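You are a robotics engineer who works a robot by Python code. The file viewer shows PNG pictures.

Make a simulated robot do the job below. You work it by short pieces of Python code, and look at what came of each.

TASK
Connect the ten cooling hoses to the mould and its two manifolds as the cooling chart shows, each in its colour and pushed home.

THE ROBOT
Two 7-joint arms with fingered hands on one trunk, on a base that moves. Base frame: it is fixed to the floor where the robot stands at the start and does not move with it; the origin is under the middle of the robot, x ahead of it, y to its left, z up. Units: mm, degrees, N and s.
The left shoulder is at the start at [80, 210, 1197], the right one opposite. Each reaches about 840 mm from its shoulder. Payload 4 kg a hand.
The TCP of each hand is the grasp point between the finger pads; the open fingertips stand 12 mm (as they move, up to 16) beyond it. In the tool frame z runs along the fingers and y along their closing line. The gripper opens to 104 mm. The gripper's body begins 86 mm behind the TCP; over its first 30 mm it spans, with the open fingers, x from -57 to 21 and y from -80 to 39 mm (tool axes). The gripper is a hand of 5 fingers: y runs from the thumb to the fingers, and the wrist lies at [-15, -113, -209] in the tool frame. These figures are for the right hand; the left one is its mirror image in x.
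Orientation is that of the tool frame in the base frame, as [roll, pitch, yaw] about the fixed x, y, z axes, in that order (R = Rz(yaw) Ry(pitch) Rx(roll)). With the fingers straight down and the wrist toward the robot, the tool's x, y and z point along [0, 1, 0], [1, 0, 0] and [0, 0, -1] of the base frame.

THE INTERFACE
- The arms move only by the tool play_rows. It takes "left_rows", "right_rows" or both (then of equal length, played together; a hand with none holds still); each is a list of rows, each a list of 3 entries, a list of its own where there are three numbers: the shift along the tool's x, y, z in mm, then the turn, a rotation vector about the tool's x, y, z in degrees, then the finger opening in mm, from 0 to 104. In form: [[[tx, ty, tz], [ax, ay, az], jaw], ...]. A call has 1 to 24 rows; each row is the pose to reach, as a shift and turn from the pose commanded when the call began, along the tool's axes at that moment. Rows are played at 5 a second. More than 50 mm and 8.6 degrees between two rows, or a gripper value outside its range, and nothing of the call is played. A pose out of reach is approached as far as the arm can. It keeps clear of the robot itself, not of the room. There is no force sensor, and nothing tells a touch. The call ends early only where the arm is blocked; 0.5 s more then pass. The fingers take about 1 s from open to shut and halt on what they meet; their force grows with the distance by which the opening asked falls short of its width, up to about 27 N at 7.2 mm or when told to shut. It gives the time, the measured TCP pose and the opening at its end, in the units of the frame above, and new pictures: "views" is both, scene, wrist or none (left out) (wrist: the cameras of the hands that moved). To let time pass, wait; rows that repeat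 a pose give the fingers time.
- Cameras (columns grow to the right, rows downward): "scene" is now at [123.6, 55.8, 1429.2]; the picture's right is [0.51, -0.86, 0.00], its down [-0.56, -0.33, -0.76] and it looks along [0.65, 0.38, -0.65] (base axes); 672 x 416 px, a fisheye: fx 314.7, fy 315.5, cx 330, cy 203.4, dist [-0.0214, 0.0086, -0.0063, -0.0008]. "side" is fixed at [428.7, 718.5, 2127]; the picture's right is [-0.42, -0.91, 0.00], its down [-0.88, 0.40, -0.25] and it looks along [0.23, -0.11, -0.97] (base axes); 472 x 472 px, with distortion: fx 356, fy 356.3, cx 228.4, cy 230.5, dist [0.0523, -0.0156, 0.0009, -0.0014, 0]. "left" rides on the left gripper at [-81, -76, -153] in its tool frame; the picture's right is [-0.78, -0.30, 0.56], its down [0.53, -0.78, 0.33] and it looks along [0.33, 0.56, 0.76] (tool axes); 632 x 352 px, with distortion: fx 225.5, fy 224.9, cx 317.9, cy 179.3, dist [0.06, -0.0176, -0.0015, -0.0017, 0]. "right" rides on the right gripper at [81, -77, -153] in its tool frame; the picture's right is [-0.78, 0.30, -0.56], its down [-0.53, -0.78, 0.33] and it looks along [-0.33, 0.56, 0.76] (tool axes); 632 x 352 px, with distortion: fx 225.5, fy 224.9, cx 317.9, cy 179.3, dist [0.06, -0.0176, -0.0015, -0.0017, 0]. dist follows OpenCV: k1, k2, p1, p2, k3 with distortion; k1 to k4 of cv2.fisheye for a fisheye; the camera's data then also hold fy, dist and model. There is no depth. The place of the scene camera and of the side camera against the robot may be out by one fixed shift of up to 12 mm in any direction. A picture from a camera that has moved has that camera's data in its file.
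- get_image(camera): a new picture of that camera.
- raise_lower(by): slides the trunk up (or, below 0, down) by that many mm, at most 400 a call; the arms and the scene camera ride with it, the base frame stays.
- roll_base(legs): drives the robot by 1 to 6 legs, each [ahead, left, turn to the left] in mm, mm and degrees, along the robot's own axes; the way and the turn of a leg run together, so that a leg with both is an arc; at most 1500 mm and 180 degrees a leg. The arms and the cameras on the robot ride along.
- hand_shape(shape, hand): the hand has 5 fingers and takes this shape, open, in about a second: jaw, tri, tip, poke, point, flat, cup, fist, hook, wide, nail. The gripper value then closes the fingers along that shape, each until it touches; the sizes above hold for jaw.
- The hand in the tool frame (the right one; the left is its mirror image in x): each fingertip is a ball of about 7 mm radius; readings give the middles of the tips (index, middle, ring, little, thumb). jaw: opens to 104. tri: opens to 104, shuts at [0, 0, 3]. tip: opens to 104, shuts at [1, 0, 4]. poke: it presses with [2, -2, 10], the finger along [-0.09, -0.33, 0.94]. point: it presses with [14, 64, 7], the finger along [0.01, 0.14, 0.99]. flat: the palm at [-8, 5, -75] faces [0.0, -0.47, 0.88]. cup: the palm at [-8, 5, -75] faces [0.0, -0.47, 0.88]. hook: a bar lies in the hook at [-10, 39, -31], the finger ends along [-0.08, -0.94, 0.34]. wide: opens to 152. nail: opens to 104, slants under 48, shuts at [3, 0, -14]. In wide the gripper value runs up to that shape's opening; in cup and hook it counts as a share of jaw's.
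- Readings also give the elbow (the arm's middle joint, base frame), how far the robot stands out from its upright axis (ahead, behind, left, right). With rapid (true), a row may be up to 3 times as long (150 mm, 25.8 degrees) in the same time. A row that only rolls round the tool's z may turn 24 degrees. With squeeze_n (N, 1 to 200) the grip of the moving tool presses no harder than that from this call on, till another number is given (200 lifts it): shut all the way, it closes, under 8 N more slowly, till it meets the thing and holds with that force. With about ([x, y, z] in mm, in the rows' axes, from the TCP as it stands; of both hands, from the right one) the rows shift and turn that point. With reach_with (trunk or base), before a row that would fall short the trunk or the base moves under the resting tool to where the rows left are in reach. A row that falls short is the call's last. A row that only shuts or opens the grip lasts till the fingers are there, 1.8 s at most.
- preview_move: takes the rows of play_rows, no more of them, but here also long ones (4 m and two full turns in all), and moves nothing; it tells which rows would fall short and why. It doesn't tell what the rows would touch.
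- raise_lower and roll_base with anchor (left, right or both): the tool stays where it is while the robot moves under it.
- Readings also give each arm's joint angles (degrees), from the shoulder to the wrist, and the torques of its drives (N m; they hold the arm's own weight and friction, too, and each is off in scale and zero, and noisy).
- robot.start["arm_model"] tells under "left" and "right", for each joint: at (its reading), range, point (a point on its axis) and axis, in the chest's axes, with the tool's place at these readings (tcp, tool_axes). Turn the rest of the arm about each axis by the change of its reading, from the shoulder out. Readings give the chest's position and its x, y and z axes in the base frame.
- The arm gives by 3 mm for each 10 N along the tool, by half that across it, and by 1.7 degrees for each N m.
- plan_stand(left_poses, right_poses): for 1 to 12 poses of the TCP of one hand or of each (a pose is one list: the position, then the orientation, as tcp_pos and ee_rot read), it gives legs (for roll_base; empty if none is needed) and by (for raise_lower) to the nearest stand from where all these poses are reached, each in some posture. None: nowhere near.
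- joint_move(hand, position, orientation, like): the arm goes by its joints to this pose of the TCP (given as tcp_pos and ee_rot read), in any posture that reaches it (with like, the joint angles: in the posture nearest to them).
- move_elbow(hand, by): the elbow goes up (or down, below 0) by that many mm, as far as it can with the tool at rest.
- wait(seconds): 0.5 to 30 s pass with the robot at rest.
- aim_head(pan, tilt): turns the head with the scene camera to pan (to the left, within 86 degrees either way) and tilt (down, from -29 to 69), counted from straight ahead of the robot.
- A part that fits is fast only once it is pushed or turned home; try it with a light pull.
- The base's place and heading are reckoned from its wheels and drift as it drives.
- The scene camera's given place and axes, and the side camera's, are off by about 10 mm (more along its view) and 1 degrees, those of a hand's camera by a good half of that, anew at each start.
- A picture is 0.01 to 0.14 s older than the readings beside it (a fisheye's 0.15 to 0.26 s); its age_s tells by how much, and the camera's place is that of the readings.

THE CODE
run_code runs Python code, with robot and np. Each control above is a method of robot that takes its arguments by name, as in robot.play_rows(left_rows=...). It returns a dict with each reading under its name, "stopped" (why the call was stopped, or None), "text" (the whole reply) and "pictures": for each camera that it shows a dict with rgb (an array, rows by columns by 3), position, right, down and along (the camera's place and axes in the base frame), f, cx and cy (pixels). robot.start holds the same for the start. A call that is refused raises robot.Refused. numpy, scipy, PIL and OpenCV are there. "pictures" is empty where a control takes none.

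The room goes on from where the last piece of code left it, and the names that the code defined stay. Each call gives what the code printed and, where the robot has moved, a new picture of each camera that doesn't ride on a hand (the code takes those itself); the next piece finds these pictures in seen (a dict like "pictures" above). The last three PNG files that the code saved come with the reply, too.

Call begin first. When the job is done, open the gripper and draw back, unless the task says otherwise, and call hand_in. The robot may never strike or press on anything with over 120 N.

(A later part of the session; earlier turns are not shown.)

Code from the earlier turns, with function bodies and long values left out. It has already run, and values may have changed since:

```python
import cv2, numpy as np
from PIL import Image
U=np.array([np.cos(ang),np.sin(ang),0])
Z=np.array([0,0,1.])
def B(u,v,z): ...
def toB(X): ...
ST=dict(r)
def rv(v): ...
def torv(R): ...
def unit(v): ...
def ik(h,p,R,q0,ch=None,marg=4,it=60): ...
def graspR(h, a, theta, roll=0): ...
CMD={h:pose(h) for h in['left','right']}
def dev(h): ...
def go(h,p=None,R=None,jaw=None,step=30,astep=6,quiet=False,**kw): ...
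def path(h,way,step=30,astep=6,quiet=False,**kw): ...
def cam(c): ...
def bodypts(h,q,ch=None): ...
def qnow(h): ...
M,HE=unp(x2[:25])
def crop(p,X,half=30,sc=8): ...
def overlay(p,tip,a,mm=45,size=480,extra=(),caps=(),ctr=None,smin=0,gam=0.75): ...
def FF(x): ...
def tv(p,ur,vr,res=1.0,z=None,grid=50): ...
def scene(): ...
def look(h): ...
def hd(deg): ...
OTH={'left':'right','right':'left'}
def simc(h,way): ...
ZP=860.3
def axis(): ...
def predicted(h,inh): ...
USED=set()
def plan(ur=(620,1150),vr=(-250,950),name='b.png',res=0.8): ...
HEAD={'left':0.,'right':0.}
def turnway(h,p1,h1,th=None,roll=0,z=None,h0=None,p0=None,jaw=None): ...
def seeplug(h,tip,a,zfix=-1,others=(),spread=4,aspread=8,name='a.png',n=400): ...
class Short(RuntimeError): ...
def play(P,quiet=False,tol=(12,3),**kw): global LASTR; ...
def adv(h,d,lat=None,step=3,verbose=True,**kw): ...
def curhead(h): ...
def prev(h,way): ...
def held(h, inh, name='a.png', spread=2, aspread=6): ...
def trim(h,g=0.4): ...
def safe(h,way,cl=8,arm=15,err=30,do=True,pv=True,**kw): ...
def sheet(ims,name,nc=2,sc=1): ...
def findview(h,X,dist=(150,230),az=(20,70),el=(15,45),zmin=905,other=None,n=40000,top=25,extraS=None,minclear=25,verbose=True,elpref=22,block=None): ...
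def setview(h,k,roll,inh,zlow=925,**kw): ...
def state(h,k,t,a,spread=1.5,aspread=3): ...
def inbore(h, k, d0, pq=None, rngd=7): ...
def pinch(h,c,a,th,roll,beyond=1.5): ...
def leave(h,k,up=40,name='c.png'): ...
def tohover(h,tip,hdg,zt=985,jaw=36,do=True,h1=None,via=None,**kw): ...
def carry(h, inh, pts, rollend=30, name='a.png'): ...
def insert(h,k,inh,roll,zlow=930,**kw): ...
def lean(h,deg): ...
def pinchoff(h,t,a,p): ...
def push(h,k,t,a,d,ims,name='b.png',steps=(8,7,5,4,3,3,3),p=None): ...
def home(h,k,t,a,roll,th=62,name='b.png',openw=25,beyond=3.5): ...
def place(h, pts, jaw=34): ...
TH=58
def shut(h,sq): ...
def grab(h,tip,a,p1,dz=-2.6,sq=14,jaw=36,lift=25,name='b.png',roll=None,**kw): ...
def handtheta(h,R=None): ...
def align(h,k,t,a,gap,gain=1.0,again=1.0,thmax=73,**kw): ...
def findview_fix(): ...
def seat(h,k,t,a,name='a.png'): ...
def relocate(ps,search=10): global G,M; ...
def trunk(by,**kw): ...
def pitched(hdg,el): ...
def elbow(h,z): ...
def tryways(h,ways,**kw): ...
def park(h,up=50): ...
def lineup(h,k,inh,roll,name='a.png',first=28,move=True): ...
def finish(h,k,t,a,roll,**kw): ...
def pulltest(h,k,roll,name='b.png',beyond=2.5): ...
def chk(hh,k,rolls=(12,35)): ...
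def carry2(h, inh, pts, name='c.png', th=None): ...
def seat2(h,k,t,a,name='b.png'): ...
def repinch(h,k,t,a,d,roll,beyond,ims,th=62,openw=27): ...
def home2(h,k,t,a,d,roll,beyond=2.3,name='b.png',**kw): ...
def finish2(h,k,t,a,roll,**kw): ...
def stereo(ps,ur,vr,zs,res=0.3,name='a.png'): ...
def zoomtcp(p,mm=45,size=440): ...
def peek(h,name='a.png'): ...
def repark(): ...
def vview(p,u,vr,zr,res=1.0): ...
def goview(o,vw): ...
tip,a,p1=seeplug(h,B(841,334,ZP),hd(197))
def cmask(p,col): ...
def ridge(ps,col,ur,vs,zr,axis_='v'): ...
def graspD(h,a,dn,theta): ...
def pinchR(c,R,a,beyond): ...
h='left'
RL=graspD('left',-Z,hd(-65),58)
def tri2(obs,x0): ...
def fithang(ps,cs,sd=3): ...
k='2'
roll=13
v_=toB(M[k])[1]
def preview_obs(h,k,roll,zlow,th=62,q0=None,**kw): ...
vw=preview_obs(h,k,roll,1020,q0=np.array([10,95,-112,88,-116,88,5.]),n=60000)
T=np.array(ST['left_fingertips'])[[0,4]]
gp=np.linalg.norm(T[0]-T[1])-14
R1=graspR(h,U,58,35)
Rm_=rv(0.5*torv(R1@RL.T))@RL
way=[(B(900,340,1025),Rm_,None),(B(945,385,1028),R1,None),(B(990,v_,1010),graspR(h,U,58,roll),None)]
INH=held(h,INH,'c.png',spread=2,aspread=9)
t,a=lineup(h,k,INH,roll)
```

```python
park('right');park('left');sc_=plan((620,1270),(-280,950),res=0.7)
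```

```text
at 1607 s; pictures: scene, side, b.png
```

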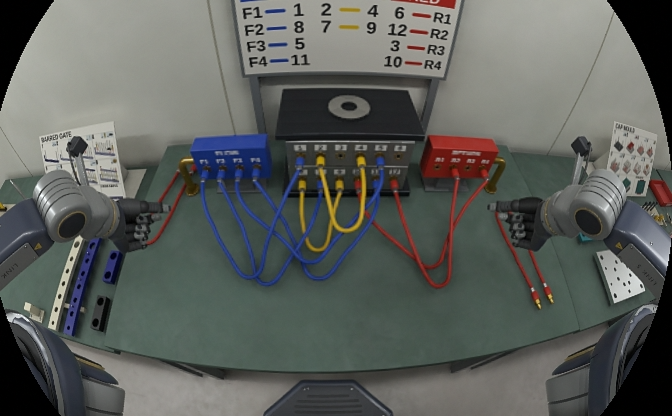

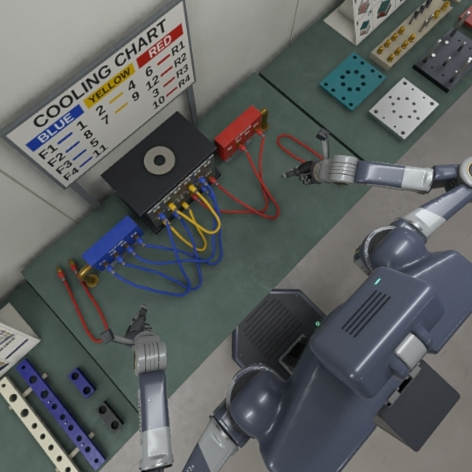

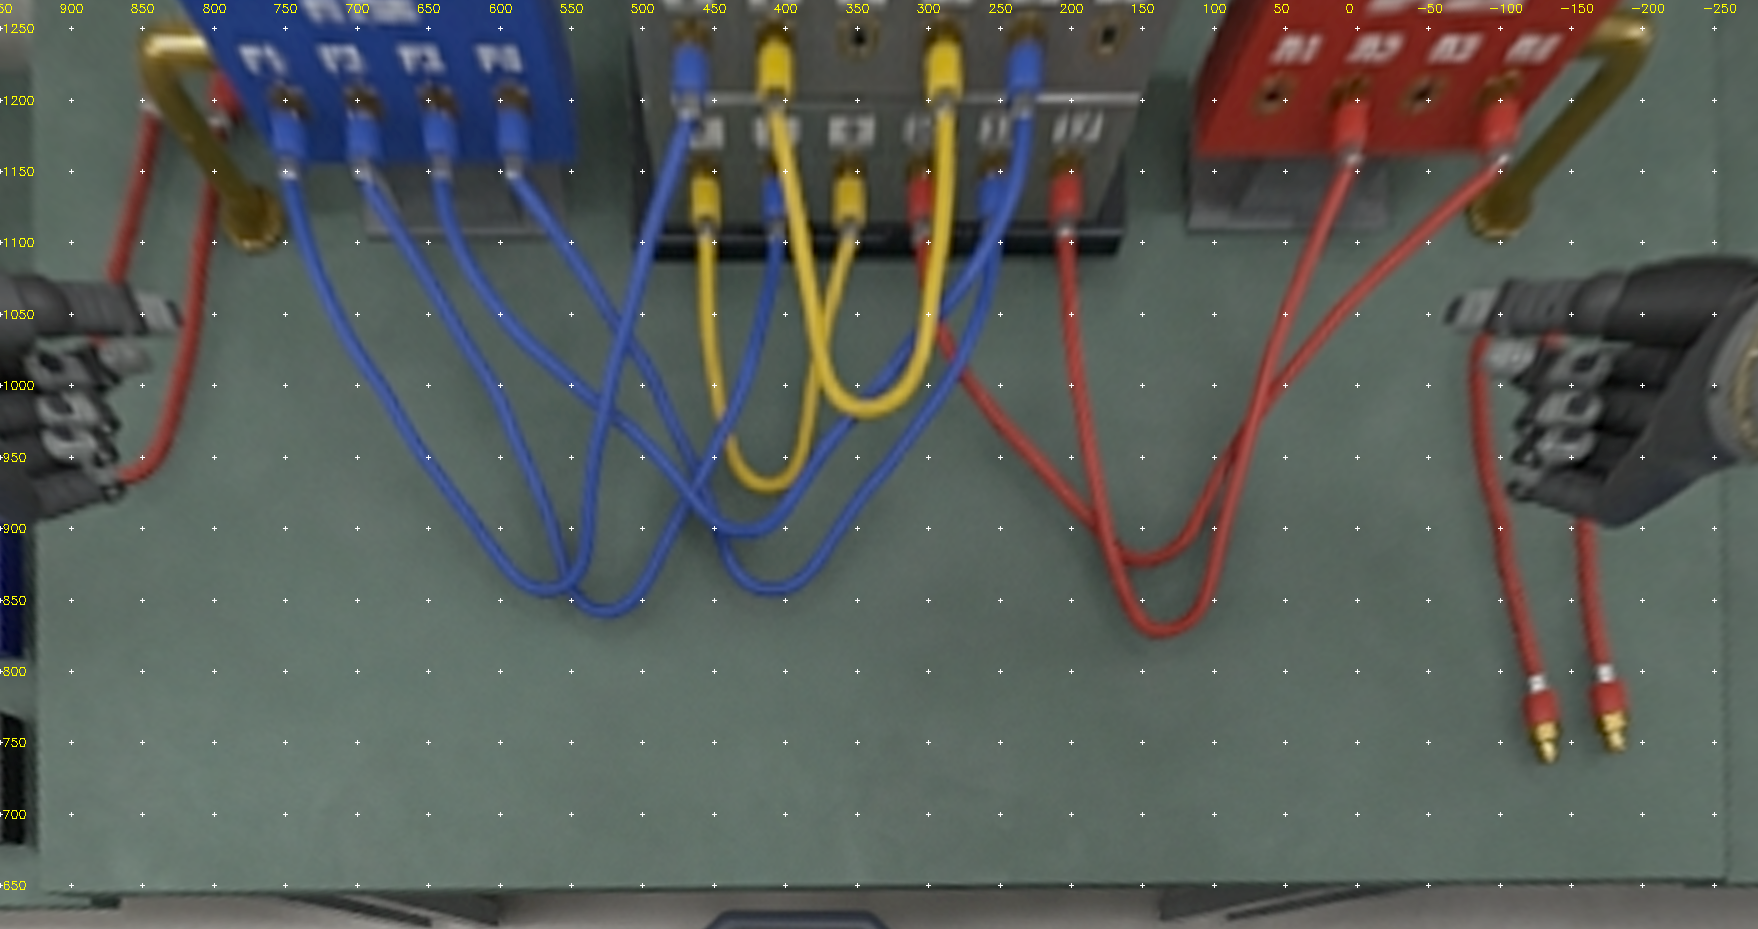

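```python
h='left';c0=B(937,866,855.3);pp,R=pinch(h,c0,hd(90),66,0,-2.6)
way=[(B(900,780,1010),graspR(h,hd(45),62,20),28),(B(945,850,970),R,28),(pp+R@unit(HE[h][0])*45,R,28)]
safe(h,way);HEAD[h]=90;p1=look(h);print(len(p1['ob']),p1['d'])
Image.fromarray(np.hstack([tv(p1,(900,1000),(810,920),0.25,z=855.3,grid=10)[:352],p1['rgb']])).save('a.png')
```

```text
check {'clear': (39.2, 'blue', 17), 'err': 7.0, 'marg': 4, 'q': [21, 70, -113, 6, -98, 99, -4], 'arm': 553} left hand would fall short: row 20 (row 20: joint 4 at its end (1 is at the shoulder); short by 11.0 mm and 0.0 degrees; the last pose is in reach with the trunk moved by -50.0 mm; with reach_with the robot looks for a place from which the rows are in reach)
Traceback (most recent call last):
  File "code233", line 3, in <module>
    safe(h,way);HEAD[h]=90;p1=look(h);print(len(p1['ob']),p1['d'])
    ~~~~^^^^^^^
  File "code64", line 8, in safe
    if do: raise RuntimeError('path not safe')
           ^^^^^^^^^^^^^^^^^^^^^^^^^^^^^^^^^^^
RuntimeError: path not safe
at 1607 s; pictures: scene, side
```

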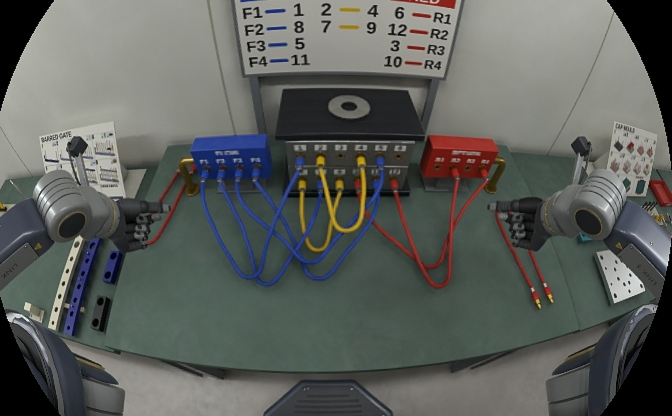

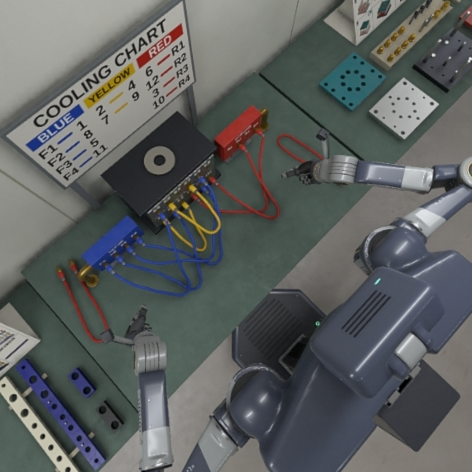

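```python
sc=plan()
print({k:toB(v) for k,v in M.items()})
```

```text
{'1': array([1099.2,  451.2,  996.1]), '2': array([1099.7,  405.3,  996.1]), '3': array([1100.2,  359.3,  996.1]), '4': array([1100.6,  313.4,  996.1]), '5': array([1101.1,  267.5,  996.1]), '6': array([1101.6,  221.5,  996.1]), '7': array([1099.2,  451.2,  916.2]), '8': array([1099.7,  405.3,  916.2]), '9': array([1100.2,  359.3,  916.2]), '10': array([1100.6,  313.4,  916.2]), '11': array([1101.1,  267.5,  916.2]), '12': array([1101.6,  221.5,  916.2]), 'F1': array([1096.1,  691.6,  961.4]), 'R1': array([1102.9,  112.5,  960.8]), 'F2': array([1096.6,  647.7,  961.4]), 'R2': array([1103.3,   68.6,  960.8]), 'F3': array([1097.1,  603.8,  961.4]), 'R3': array([1103.8,   24.7,  960.8]), 'F4': array([1097.5,  559.9,  961.4]), 'R4': array([1104.2,  -19.2,  960.8])}
at 1607 s; pictures: b.png
```

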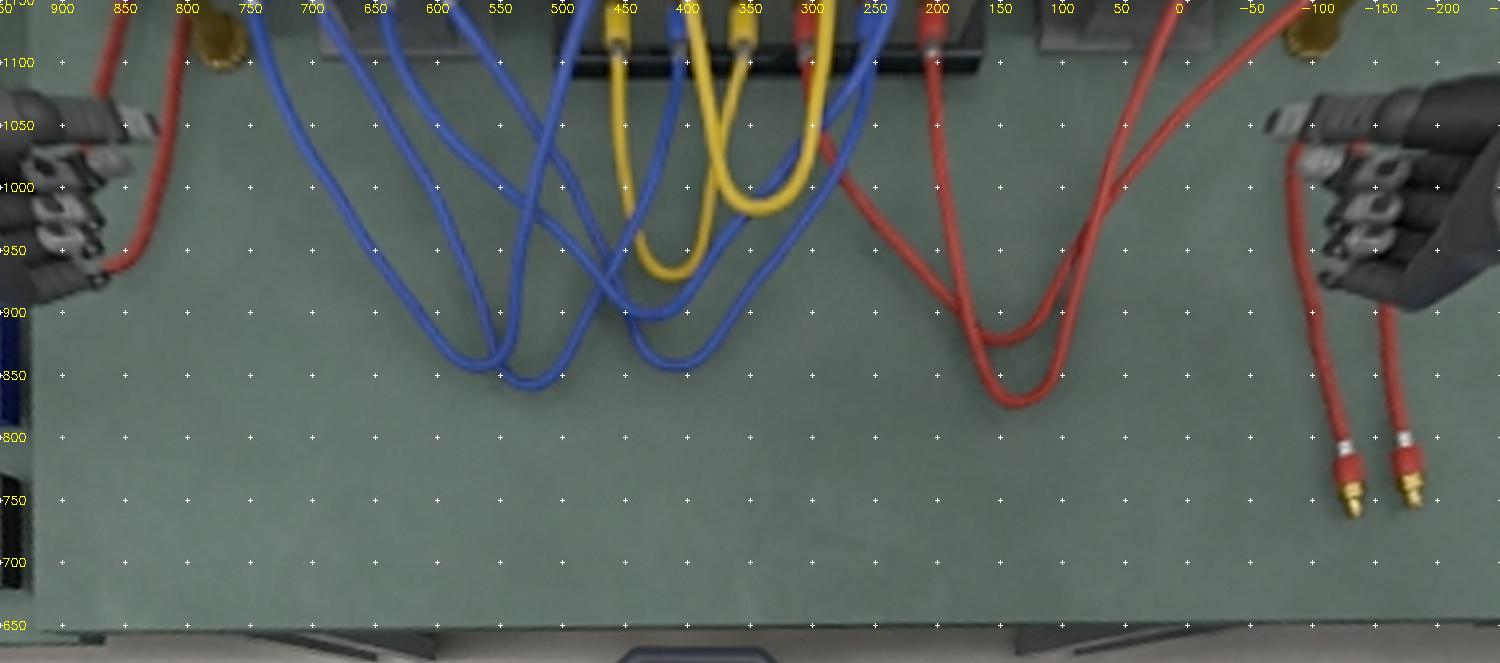

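```python
trunk(-90,anchor='both')
h='left'
c0=B(937,866,855.3);p,R=pinch(h,c0,hd(90),66,0,-2.6)
way=turnway(h,np.r_[p[:2],960],90,th=66,jaw=30,p0=CMD[h][0]) if False else None
print(toB(CMD[h][0]),toB(CMD['right'][0]))
print(prev(h,[(p+Z*60,R,30)]), prev(h,[(p+Z*60,R,30),(p,R,30)]))
```

```text
trunk None [ 448.   386.3 1251.5]
[ 876.9  696.6 1079.6] [ 876.3   75.7 1080.8]
every row is in reach every row is in reach
at 1608 s; pictures: scene, side
```

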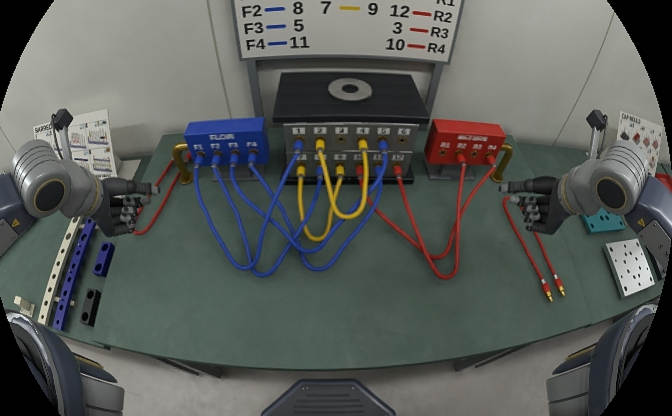

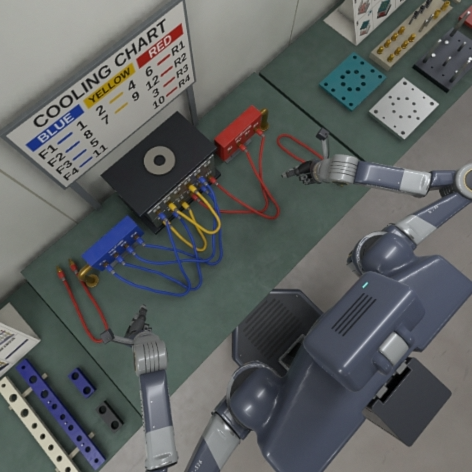

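```python
h='left'
c0=B(937,866,855.3);p,R=pinch(h,c0,hd(90),66,0,-2.6)
hp=p+Z*45
way=[(B(880,720,1030),graspR(h,hd(0),TH,15),30)]+turnway(h,np.r_[hp[:2],970],90,th=66,jaw=30,p0=B(880,720,1030))+[(hp,R,30)]
print(safe(h,way));HEAD[h]=90
p1=look(h);print(p1['d'],len(p1['ob']))
sc=scene()
Image.fromarray(np.hstack([cv2.resize(p1['rgb'],None,fx=1.5,fy=1.5)])).save('a.png')
Image.fromarray(np.hstack([tv(p1,(850,1100),(740,980),0.5,z=855.3,grid=25),tv(sc,(850,1100),(740,980),0.5,z=855.3,grid=25)])).save('b.png')
```

```text
left at [932.5 864.2 905.8] dev [-2.  -0.4 -0.3] [-0.1  0.1  0.1] w 30.4 q [  32   81 -118   31  -92  106    7] elb [ 770.  773. 1213.]
{'clear': (43.4, 'table', 0), 'err': 0.1, 'marg': 4, 'q': [31, 80, -117, 28, -93, 105, 5], 'arm': 525}
[-0.6 -0.4 -0.1 -0.   0.   0.1] 0
at 1614 s; pictures: scene, side, a.png, b.png
```

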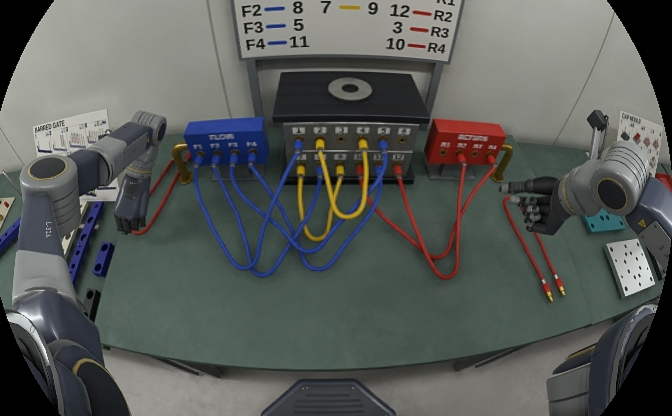

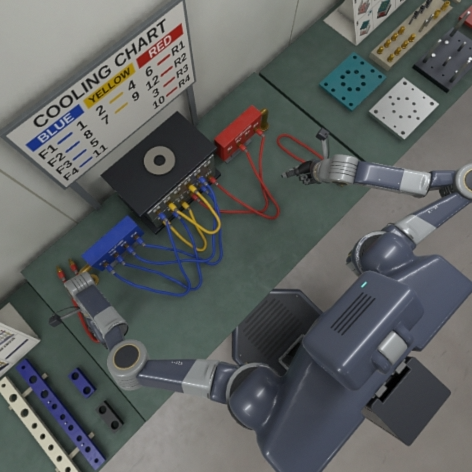

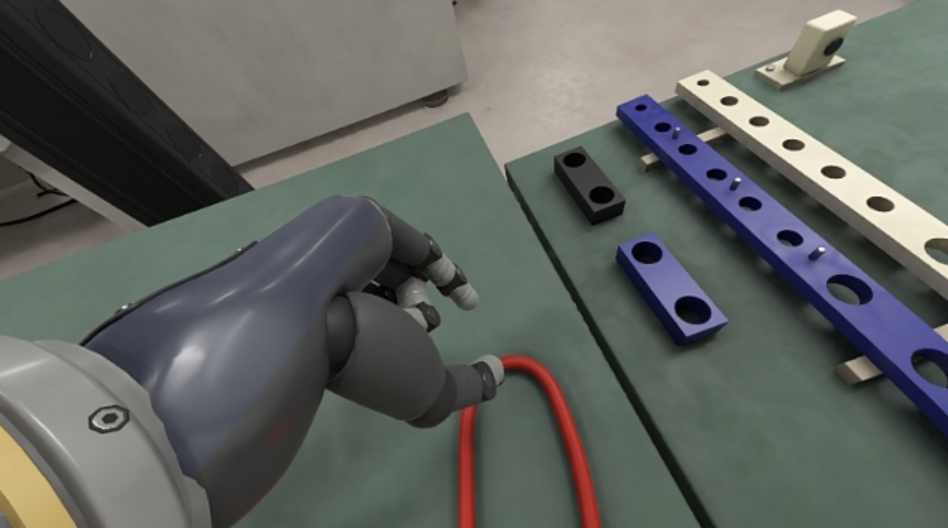

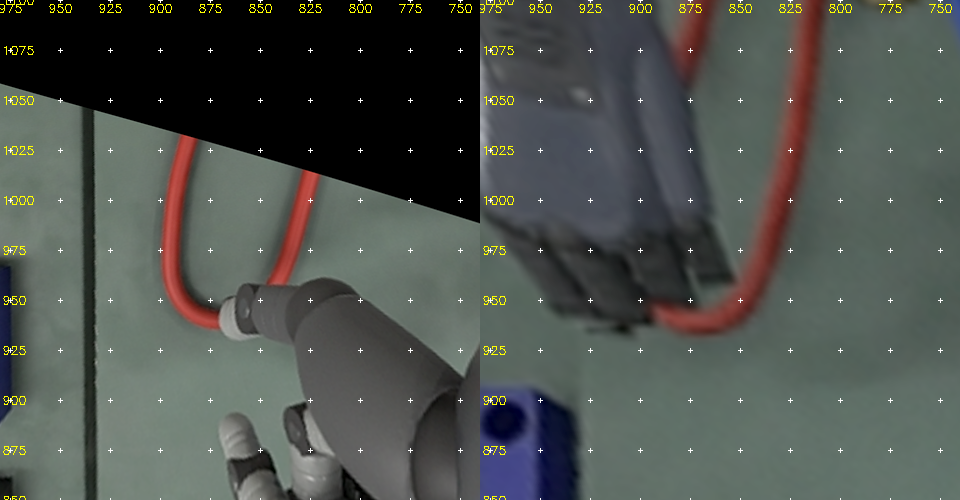

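```python
h='left'
c0=B(940.5,867,855.3);p,R=pinch(h,c0,hd(90),66,0,-2.6)
print(toB(p))
def pz(u,v,hdg,dz=8): 
    pp,RR=pinch(h,B(u,v,855.3+dz),hd(hdg),66,0,-2.6);return (pp,RR,None)
drag=[pz(900,866,90),pz(720,860,90),pz(700,800,102),pz(695,700,122),pz(695,600,140),pz(695,500,154),pz(695,400,164),pz(695,300,172),pz(695,230,176)]
print(simc(h,[(p,R,30)]+drag));print(prev(h,[(p,R,30)]+drag))
```

```text
[938.  865.6 861.1]
{'clear': (-1.6, 'table', 0), 'err': 0.2, 'marg': 11, 'q': [4, 55, -92, 82, -90, 54, 161], 'arm': 191}
every row is in reach
at 1614 s; pictures: scene, side
```

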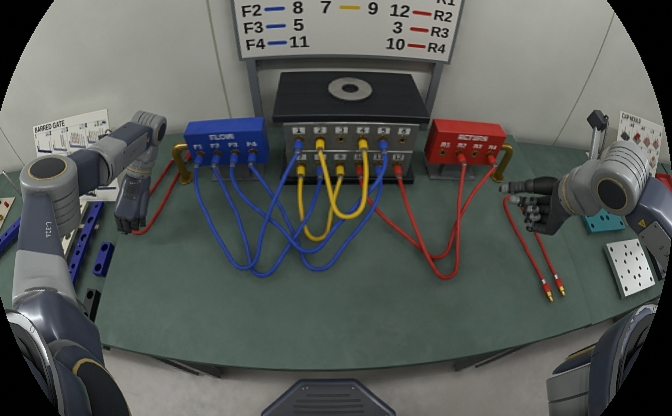

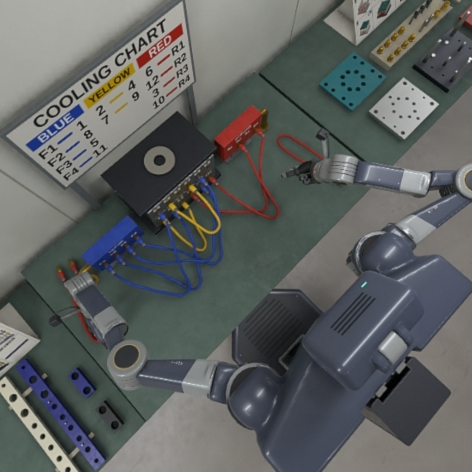

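```python
h='left'
path(h,[(p+Z*22,R,26)],quiet=True,step=15);go(h,p,R,step=8,quiet=True)
print(dev(h))
shut(h,7);print(ST[h+'_gripper_width'],np.array(ST[h+'_fingertips'])[[0,4]].tolist())
path(h,drag[:2],step=22,astep=5)
p1=cam(h)
sc=plan(ur=(620,1300));Image.fromarray(p1['rgb']).save('a.png')
```

```text
(array([ 1.7, -0.2,  0.8]), array([-0.1, -0.1,  0.2]))
0.2 [[-1.2, 7.1, 5.7], [-1.3, -10.2, 4.2]]
left at [717.  857.6 869.9] dev [-0.5 -1.   0.8] [ 0.  -0.2  0. ] w 0.2 q [  68   86 -128   90  -98   95   35] elb [ 625.  880. 1238.]
at 1622 s; pictures: scene, side, b.png, a.png
```

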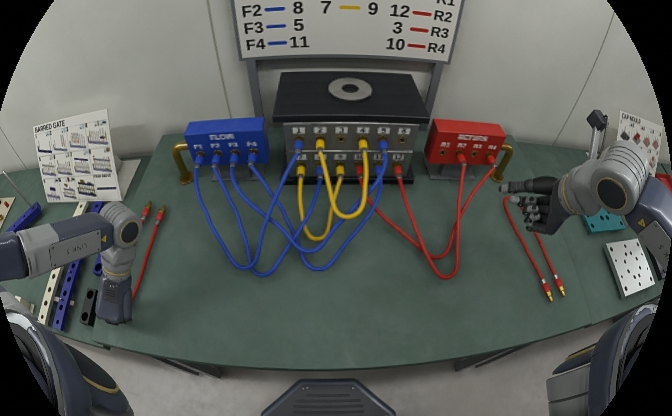

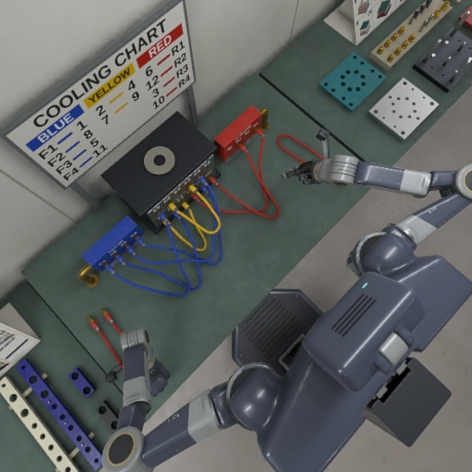

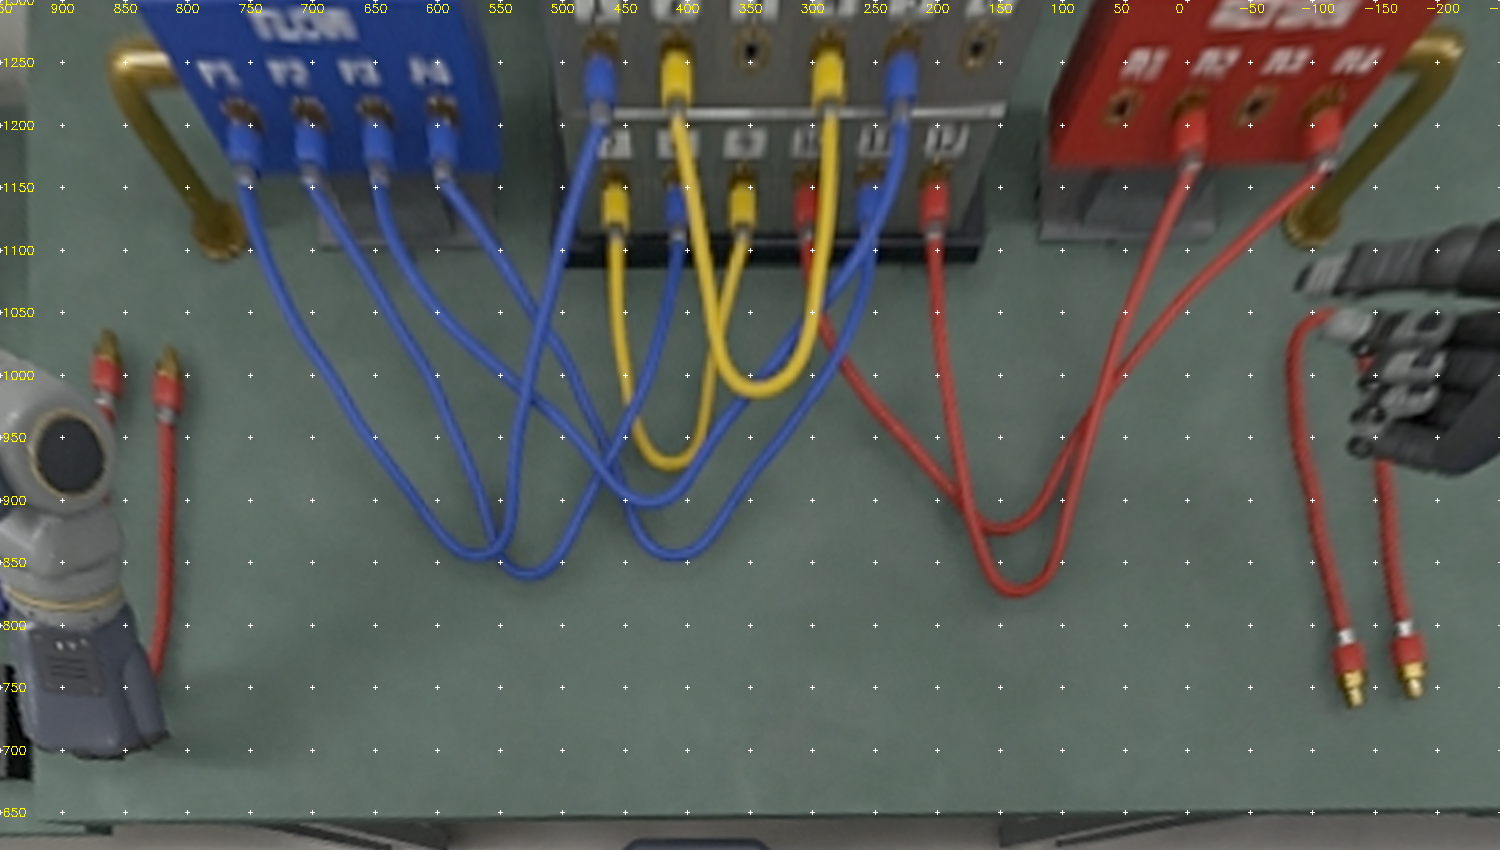

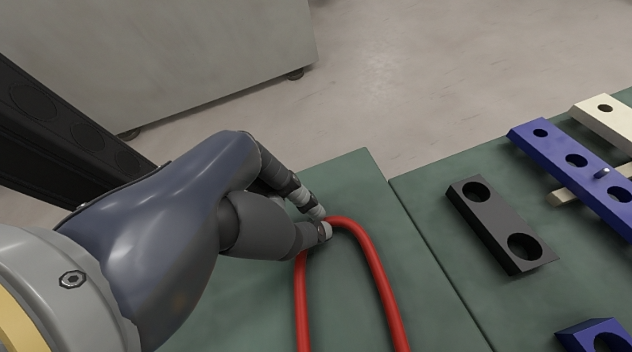

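```python
h='left'
dr=[pz(705,800,102,4),pz(700,700,122,4),pz(700,600,140,4),pz(700,520,152,4)]
path(h,dr,step=22,astep=5);HEAD[h]=152
p1=cam(h)
sc=plan(ur=(620,1150));Image.fromarray(p1['rgb']).save('a.png')
```

```text
left at [699.3 517.  866. ] dev [-0.8 -0.1  0.9] [-0.1  0.3  0.2] w 0.2 q [  51   63 -110   96  -76   80  115] elb [ 683.  818. 1118.]
at 1626 s; pictures: scene, side, b.png, a.png
```

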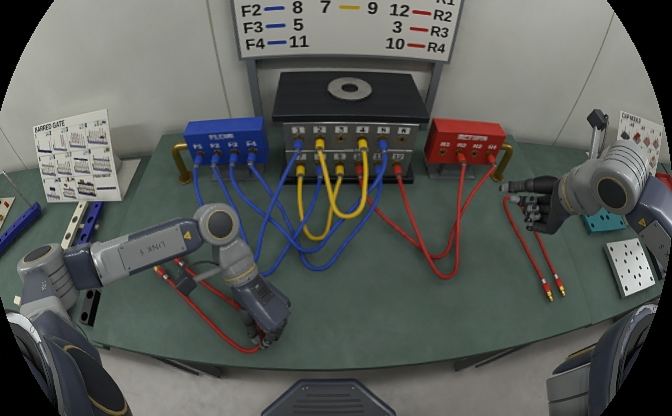

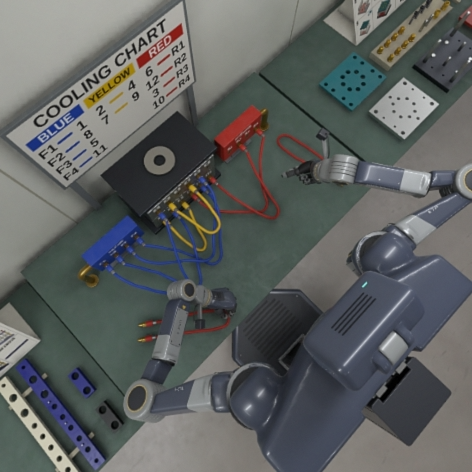

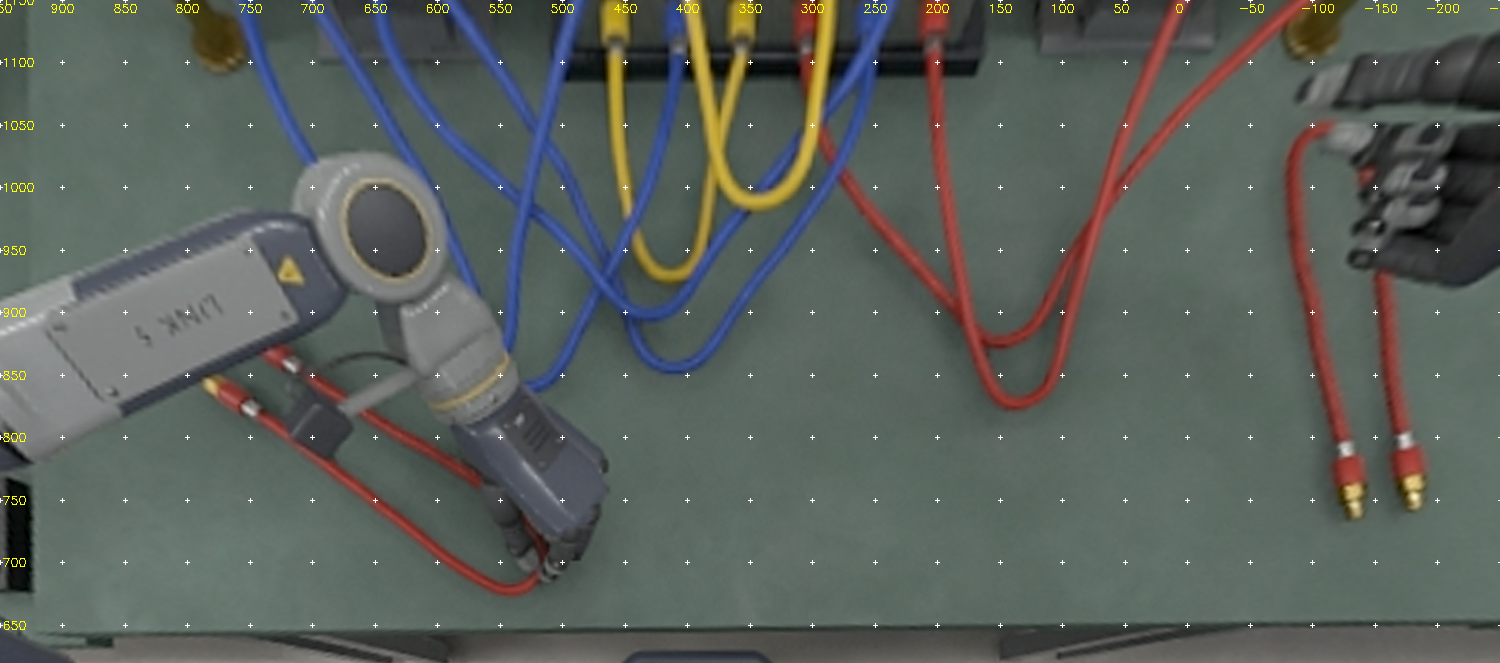

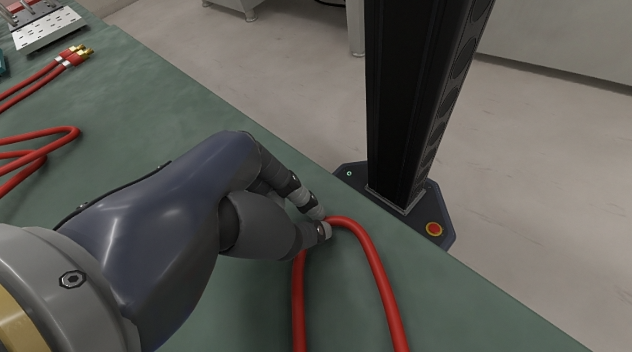

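```python
h='left'
dr=[pz(705,420,162,4),pz(708,320,170,4),pz(712,230,176,3),pz(714,170,178,1)]
c=simc(h,dr);print(c,prev(h,dr))
assert c['arm']>40 and c['err']<2
path(h,dr,step=22,astep=5);HEAD[h]=178
go(h,jaw=24,quiet=True);go(h,CMD[h][0]+Z*60,step=15,quiet=True)
way=turnway(h,B(740,520,990),90,th=TH,jaw=32)
print(safe(h,way));HEAD[h]=90
sc=plan(ur=(620,1150))
```

```text
{'clear': (-0.6, 'table', 1), 'err': 0.0, 'marg': 12, 'q': [-9, 58, -88, 68, -85, 50, 160], 'arm': 139} every row is in reach
left at [715.3 164.5 864.1] dev [-0. -3.  2.] [0.3 0.3 0.3] w 0.2 q [-10  58 -88  68 -85  50 161] elb [ 781.  570. 1093.]
left at [739.5 518.7 992.2] dev [-0.5 -1.3  2.2] [0.1 0.1 0.1] w 32.7 q [  11   93 -111   91  -56  105   88] elb [ 814.  673. 1269.]
{'clear': (66.1, 'table', 0), 'err': 0.1, 'marg': 4, 'q': [14, 85, -104, 91, -63, 111, 91], 'arm': 130}
at 1637 s; pictures: scene, side, b.png
```

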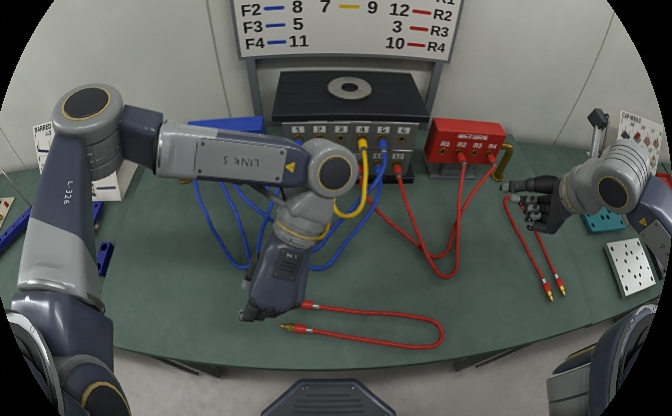

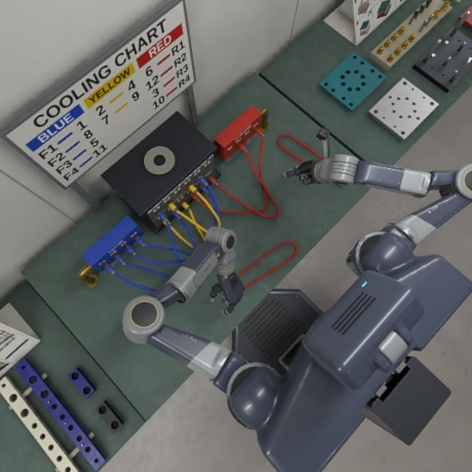

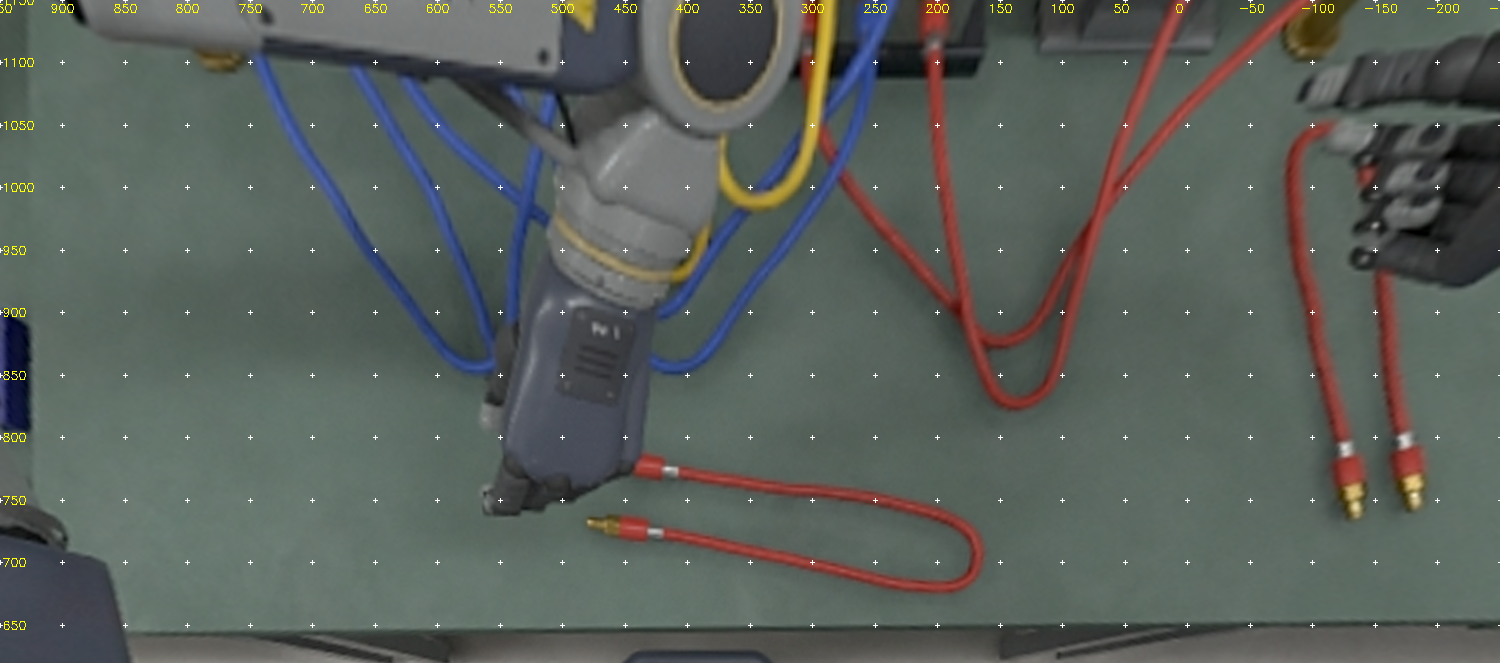

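```python
chk('left','3',(12,));chk('right','3',(12,));chk('right','R3',(12,));chk('right','6',(35,));chk('right','R1',(12,));chk('left','R1',(35,))
print(tohover('left',B(781,468,ZP),83,do=False,zt=975,jaw=32))
```

```text
left 3 12 ins [ -13.   99. -122.   63. -102.   86.    4.] 0.0 25 (60.6, 'mould', 1)
left 3 12 home [ -14.   97. -120.   50.  -97.   86.  -12.] 0.0 27 (28.8, 'mtop', 3)
right 3 12 ins [   0.   93. -109.   74. -117.   92.    1.] 0.3 23 (60.6, 'mould', 0)
right 3 12 home [  -2.   94. -109.   61. -111.   90.  -13.] 0.0 25 (29.1, 'mtop', 3)
right R3 12 ins [  54.   91. -113.   90. -133.   66.  -22.] 0.0 31 (55.9, 'red', 0)
right R3 12 home [  47.   92. -111.   78. -122.   67.  -35.] 0.0 32 (24.9, 'red', 0)
right 6 35 ins [  40.   91. -102.   94. -118.   69.   -7.] 0.1 33 (56.7, 'mtop', 1)
right 6 35 home [  36.   91. -100.   82. -108.   69.  -23.] 0.3 33 (25.9, 'mtop', 3)
right R1 12 ins [  42.   91. -113.   92. -131.   75.  -11.] 0.1 33 (56.8, 'red', 0)
right R1 12 home [  37.   92. -111.   80. -121.   74.  -24.] 0.2 32 (25.8, 'red', 0)
left R1 35 ins [ -49.   82. -112.    6.  -97.   69.   -7.] 12.2 4 (61.8, 'red', 0)
left R1 35 home [ -45.   83. -110.    6.  -93.   66.  -17.] 29.3 4 (38.8, 'red', 0)
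check {'clear': (46.0, 'table', 0), 'err': 0.0, 'marg': 4, 'q': [-14, 82, -117, 56, -61, 106, 72], 'arm': 165} every row is in reach
{'clear': (46.0, 'table', 0), 'err': 0.0, 'marg': 4, 'q': [-14, 82, -117, 56, -61, 106, 72], 'arm': 165}
at 1637 s; pictures: scene, side
```

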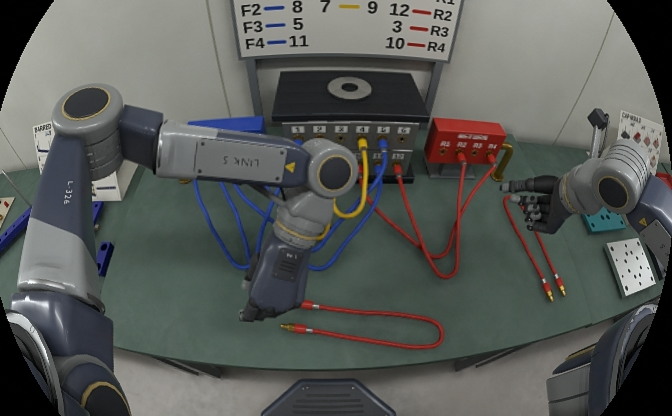

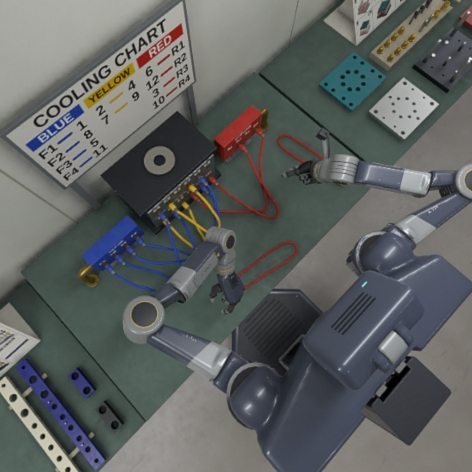

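```python
h='left';k='3';roll=12
tohover(h,B(781,468,ZP),83,zt=975,jaw=32); tip,a,p1=seeplug(h,B(781,468,ZP),hd(83))
q0,e=ik(h,*pinch(h,M[k]-axis()*115,axis(),58,roll),np.array([-13,99,-122,63,-102,86,4.]))
vw=preview_obs(h,k,roll,zlow=1012,n=60000,q0=q0)
```

```text
left at [795.4 419.6 907.4] dev [-1.  -0.4 -1.1] [0.2 0.1 0.2] w 32.7 q [ -15   84 -120   56  -57  104   71] elb [ 823.  539. 1224.]
plug tip [783.6 465.2 860.3] heading 81.1 pitch 0.0 score 55.2 marks 0 [-0.3 -0.2 -0.4  0.1  0.1  0.1]
view: tcp [ 917.  273. 1044.] cam [ 972.   99. 1115.] d 306 el 23 q [ 57.  81. -89.  92. -59.  74. -16.] 10681 34
at 1639 s; pictures: scene, side, a.png
```

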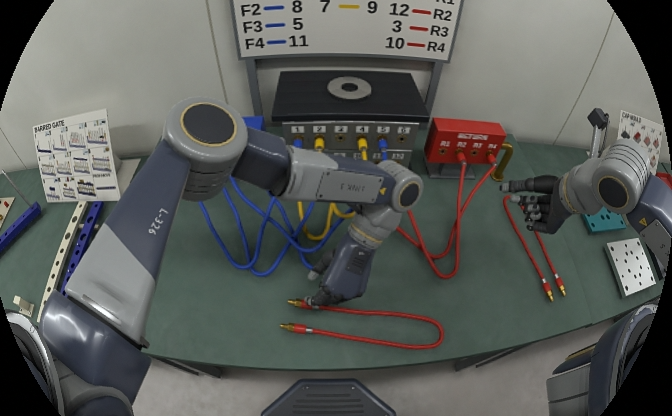

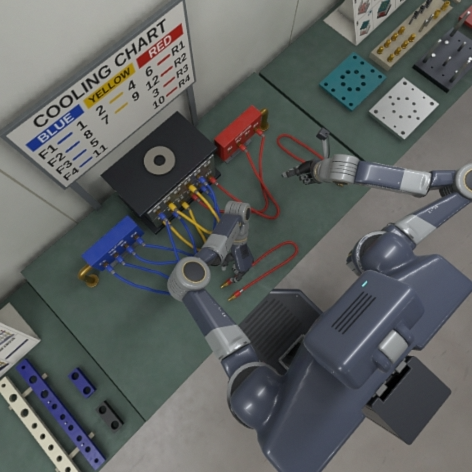

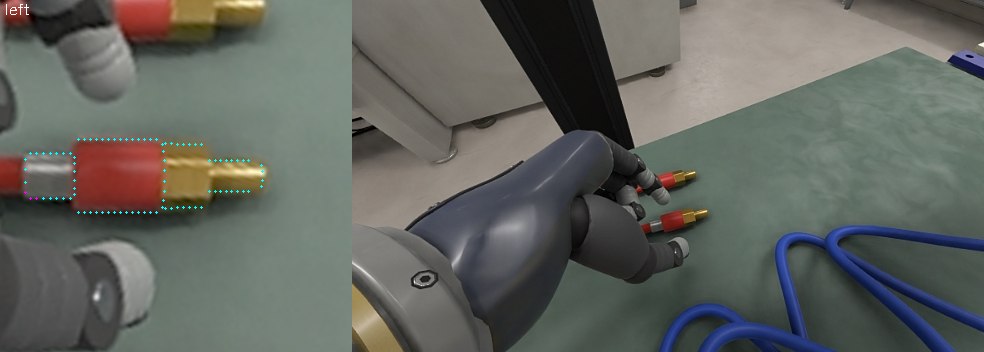

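```python
vw1=vw
vw2=preview_obs(h,k,roll,zlow=1005,n=80000,q0=q0,dist=(150,270),az=(40,80),el=(15,50))
pts=[(790,410,905,75,5),(820,380,970,40,10),(880,362,1020,10,12),(990,359,1022,0,12)]
def cway(h,pts,h0,p0,th=None):
    way=[];r0=None
    for (u,v,z,hh,ro) in pts:
        n=max(1,int(np.ceil(abs(hh-h0)/45)));p1_=B(u,v,z);r0=ro if r0 is None else r0
        way+=[(p0+(p1_-p0)*i/n,graspR(h,hd(h0+(hh-h0)*i/n),TH if th is None else th,r0+(ro-r0)*i/n),None) for i in range(1,n+1)];p0=p1_;h0=hh;r0=ro
    return way
w=cway(h,pts,81,CMD[h][0]);print(simc(h,w),prev(h,w))
```

```text
view: tcp [ 916.  275. 1044.] cam [1040.  154. 1135.] d 251 el 34 q [ 49.  80. -89.  76. -55.  85. -72.] 15412 7
{'clear': (41.0, 'table', 0), 'err': 0.0, 'marg': 13, 'q': [-12, 106, -122, 72, -95, 88, 5], 'arm': 144} every row is in reach
at 1639 s; pictures: scene, side
```

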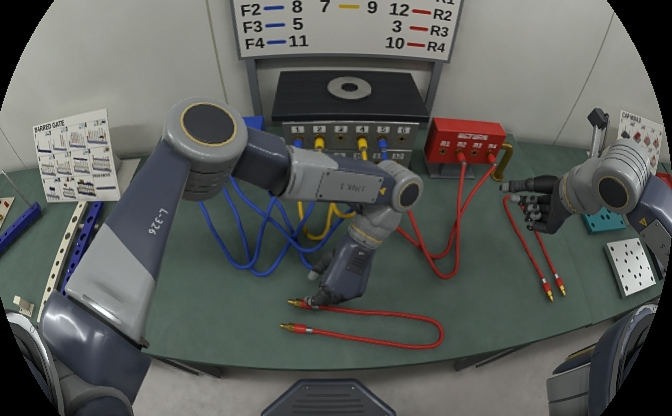

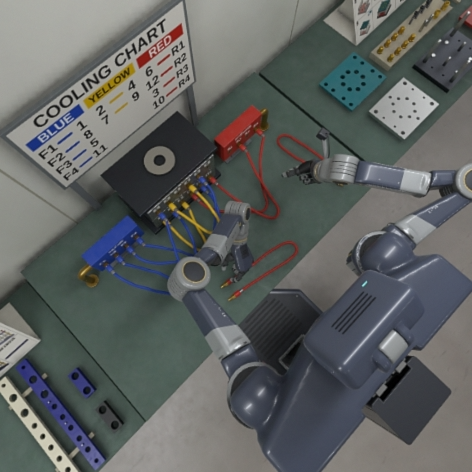

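```python
vw=vw1
INH=grab(h,tip,a,p1,dz=-2.8,jaw=30)
```

```text
width 20.7 19.5 dev [ 0.9 -0.3 -0.4] [[-0.3, 14.7, 2.9], [-0.6, -14.4, 1.9]]
held c [-3.4 -0.7  5.6] theta 61.3 yaw -1.9 sc 43 w 19.5
at 1644 s; pictures: scene, side, b.png
```

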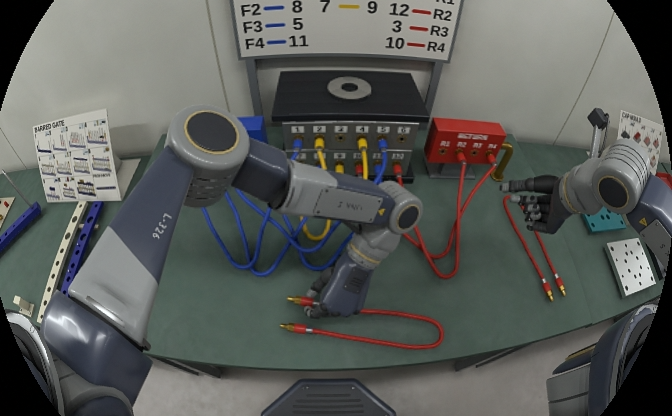

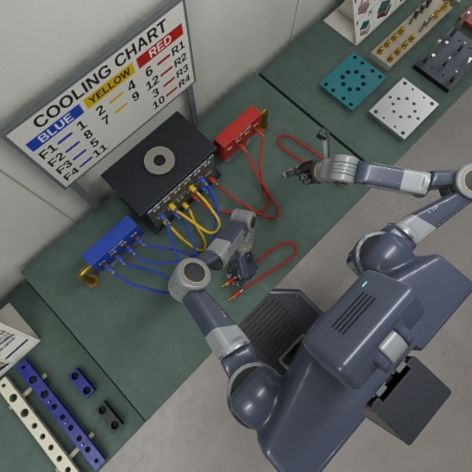

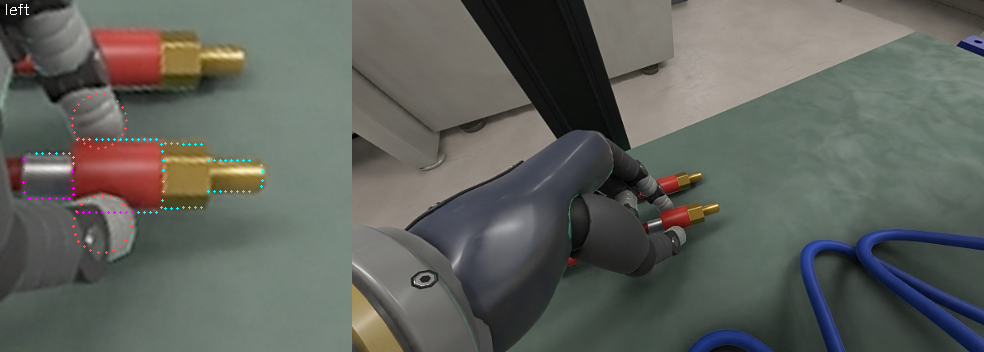

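```python
INH=carry2(h,INH,[(800,385,910,68,5),(830,350,975,38,10),(890,345,1022,12,12),(990,359,1022,0,12)])
goview('right',vw)
```

```text
left at [ 990.2  359.7 1019.9] dev [ 0.2  0.7 -2.1] [ 0.1 -0.2  0. ] w 16.1 q [ -13  107 -124   72  -94   88    6] elb [ 804.  547. 1345.]
held c [-6.1 -0.9  5.2] theta 86.0 yaw 0.8 sc 44 w 16.1
right at [ 915.7  273.5 1043.9] dev [-1.6  0.6  0.2] [ 0.   0.  -0.2] w 30.9 q [ 58  80 -88  92 -60  75 -15] elb [ 669.  -82. 1191.]
at 1651 s; pictures: scene, side, c.png
```

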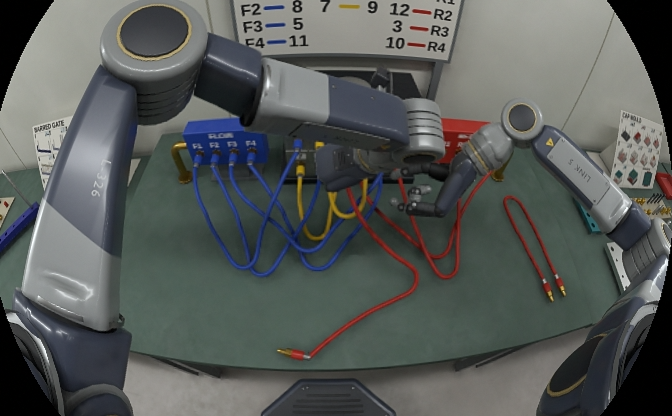

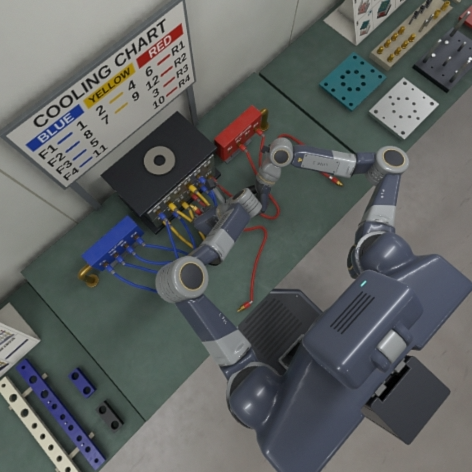

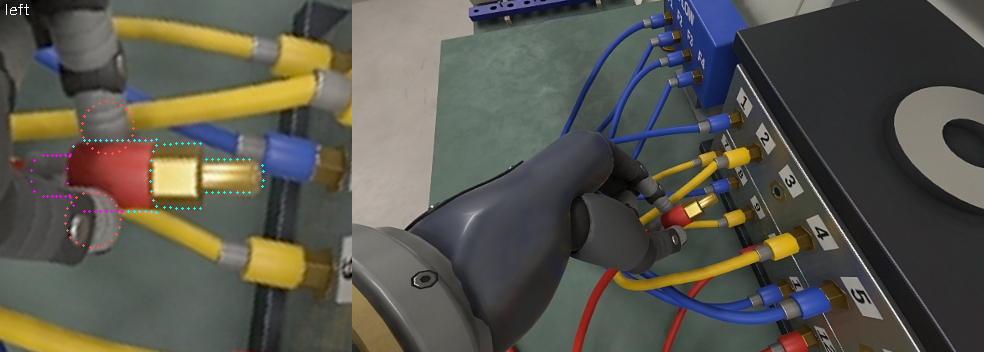

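```python
p=look('left');q=look('right')
t0,a0=predicted(h,INH)
Image.fromarray(np.vstack([np.hstack([crop(p,t0-a0*30,60,400) if 'crop' in globals() and False else overlay(p,t0,a0,mm=70,size=500),overlay(q,t0,a0,mm=70,size=500)])])).save('a.png')
Image.fromarray(cv2.resize(q['rgb'],None,fx=2,fy=2,interpolation=cv2.INTER_CUBIC)).save('b.png')
print(ST['left_gripper_width'],np.array(ST['left_fingertips'])[[0,4]])
```

```text
15.4 [[ -0.8  12.8   3.3]
 [ -1.5 -14.1   3.3]]
at 1651 s; pictures: a.png, b.png
```

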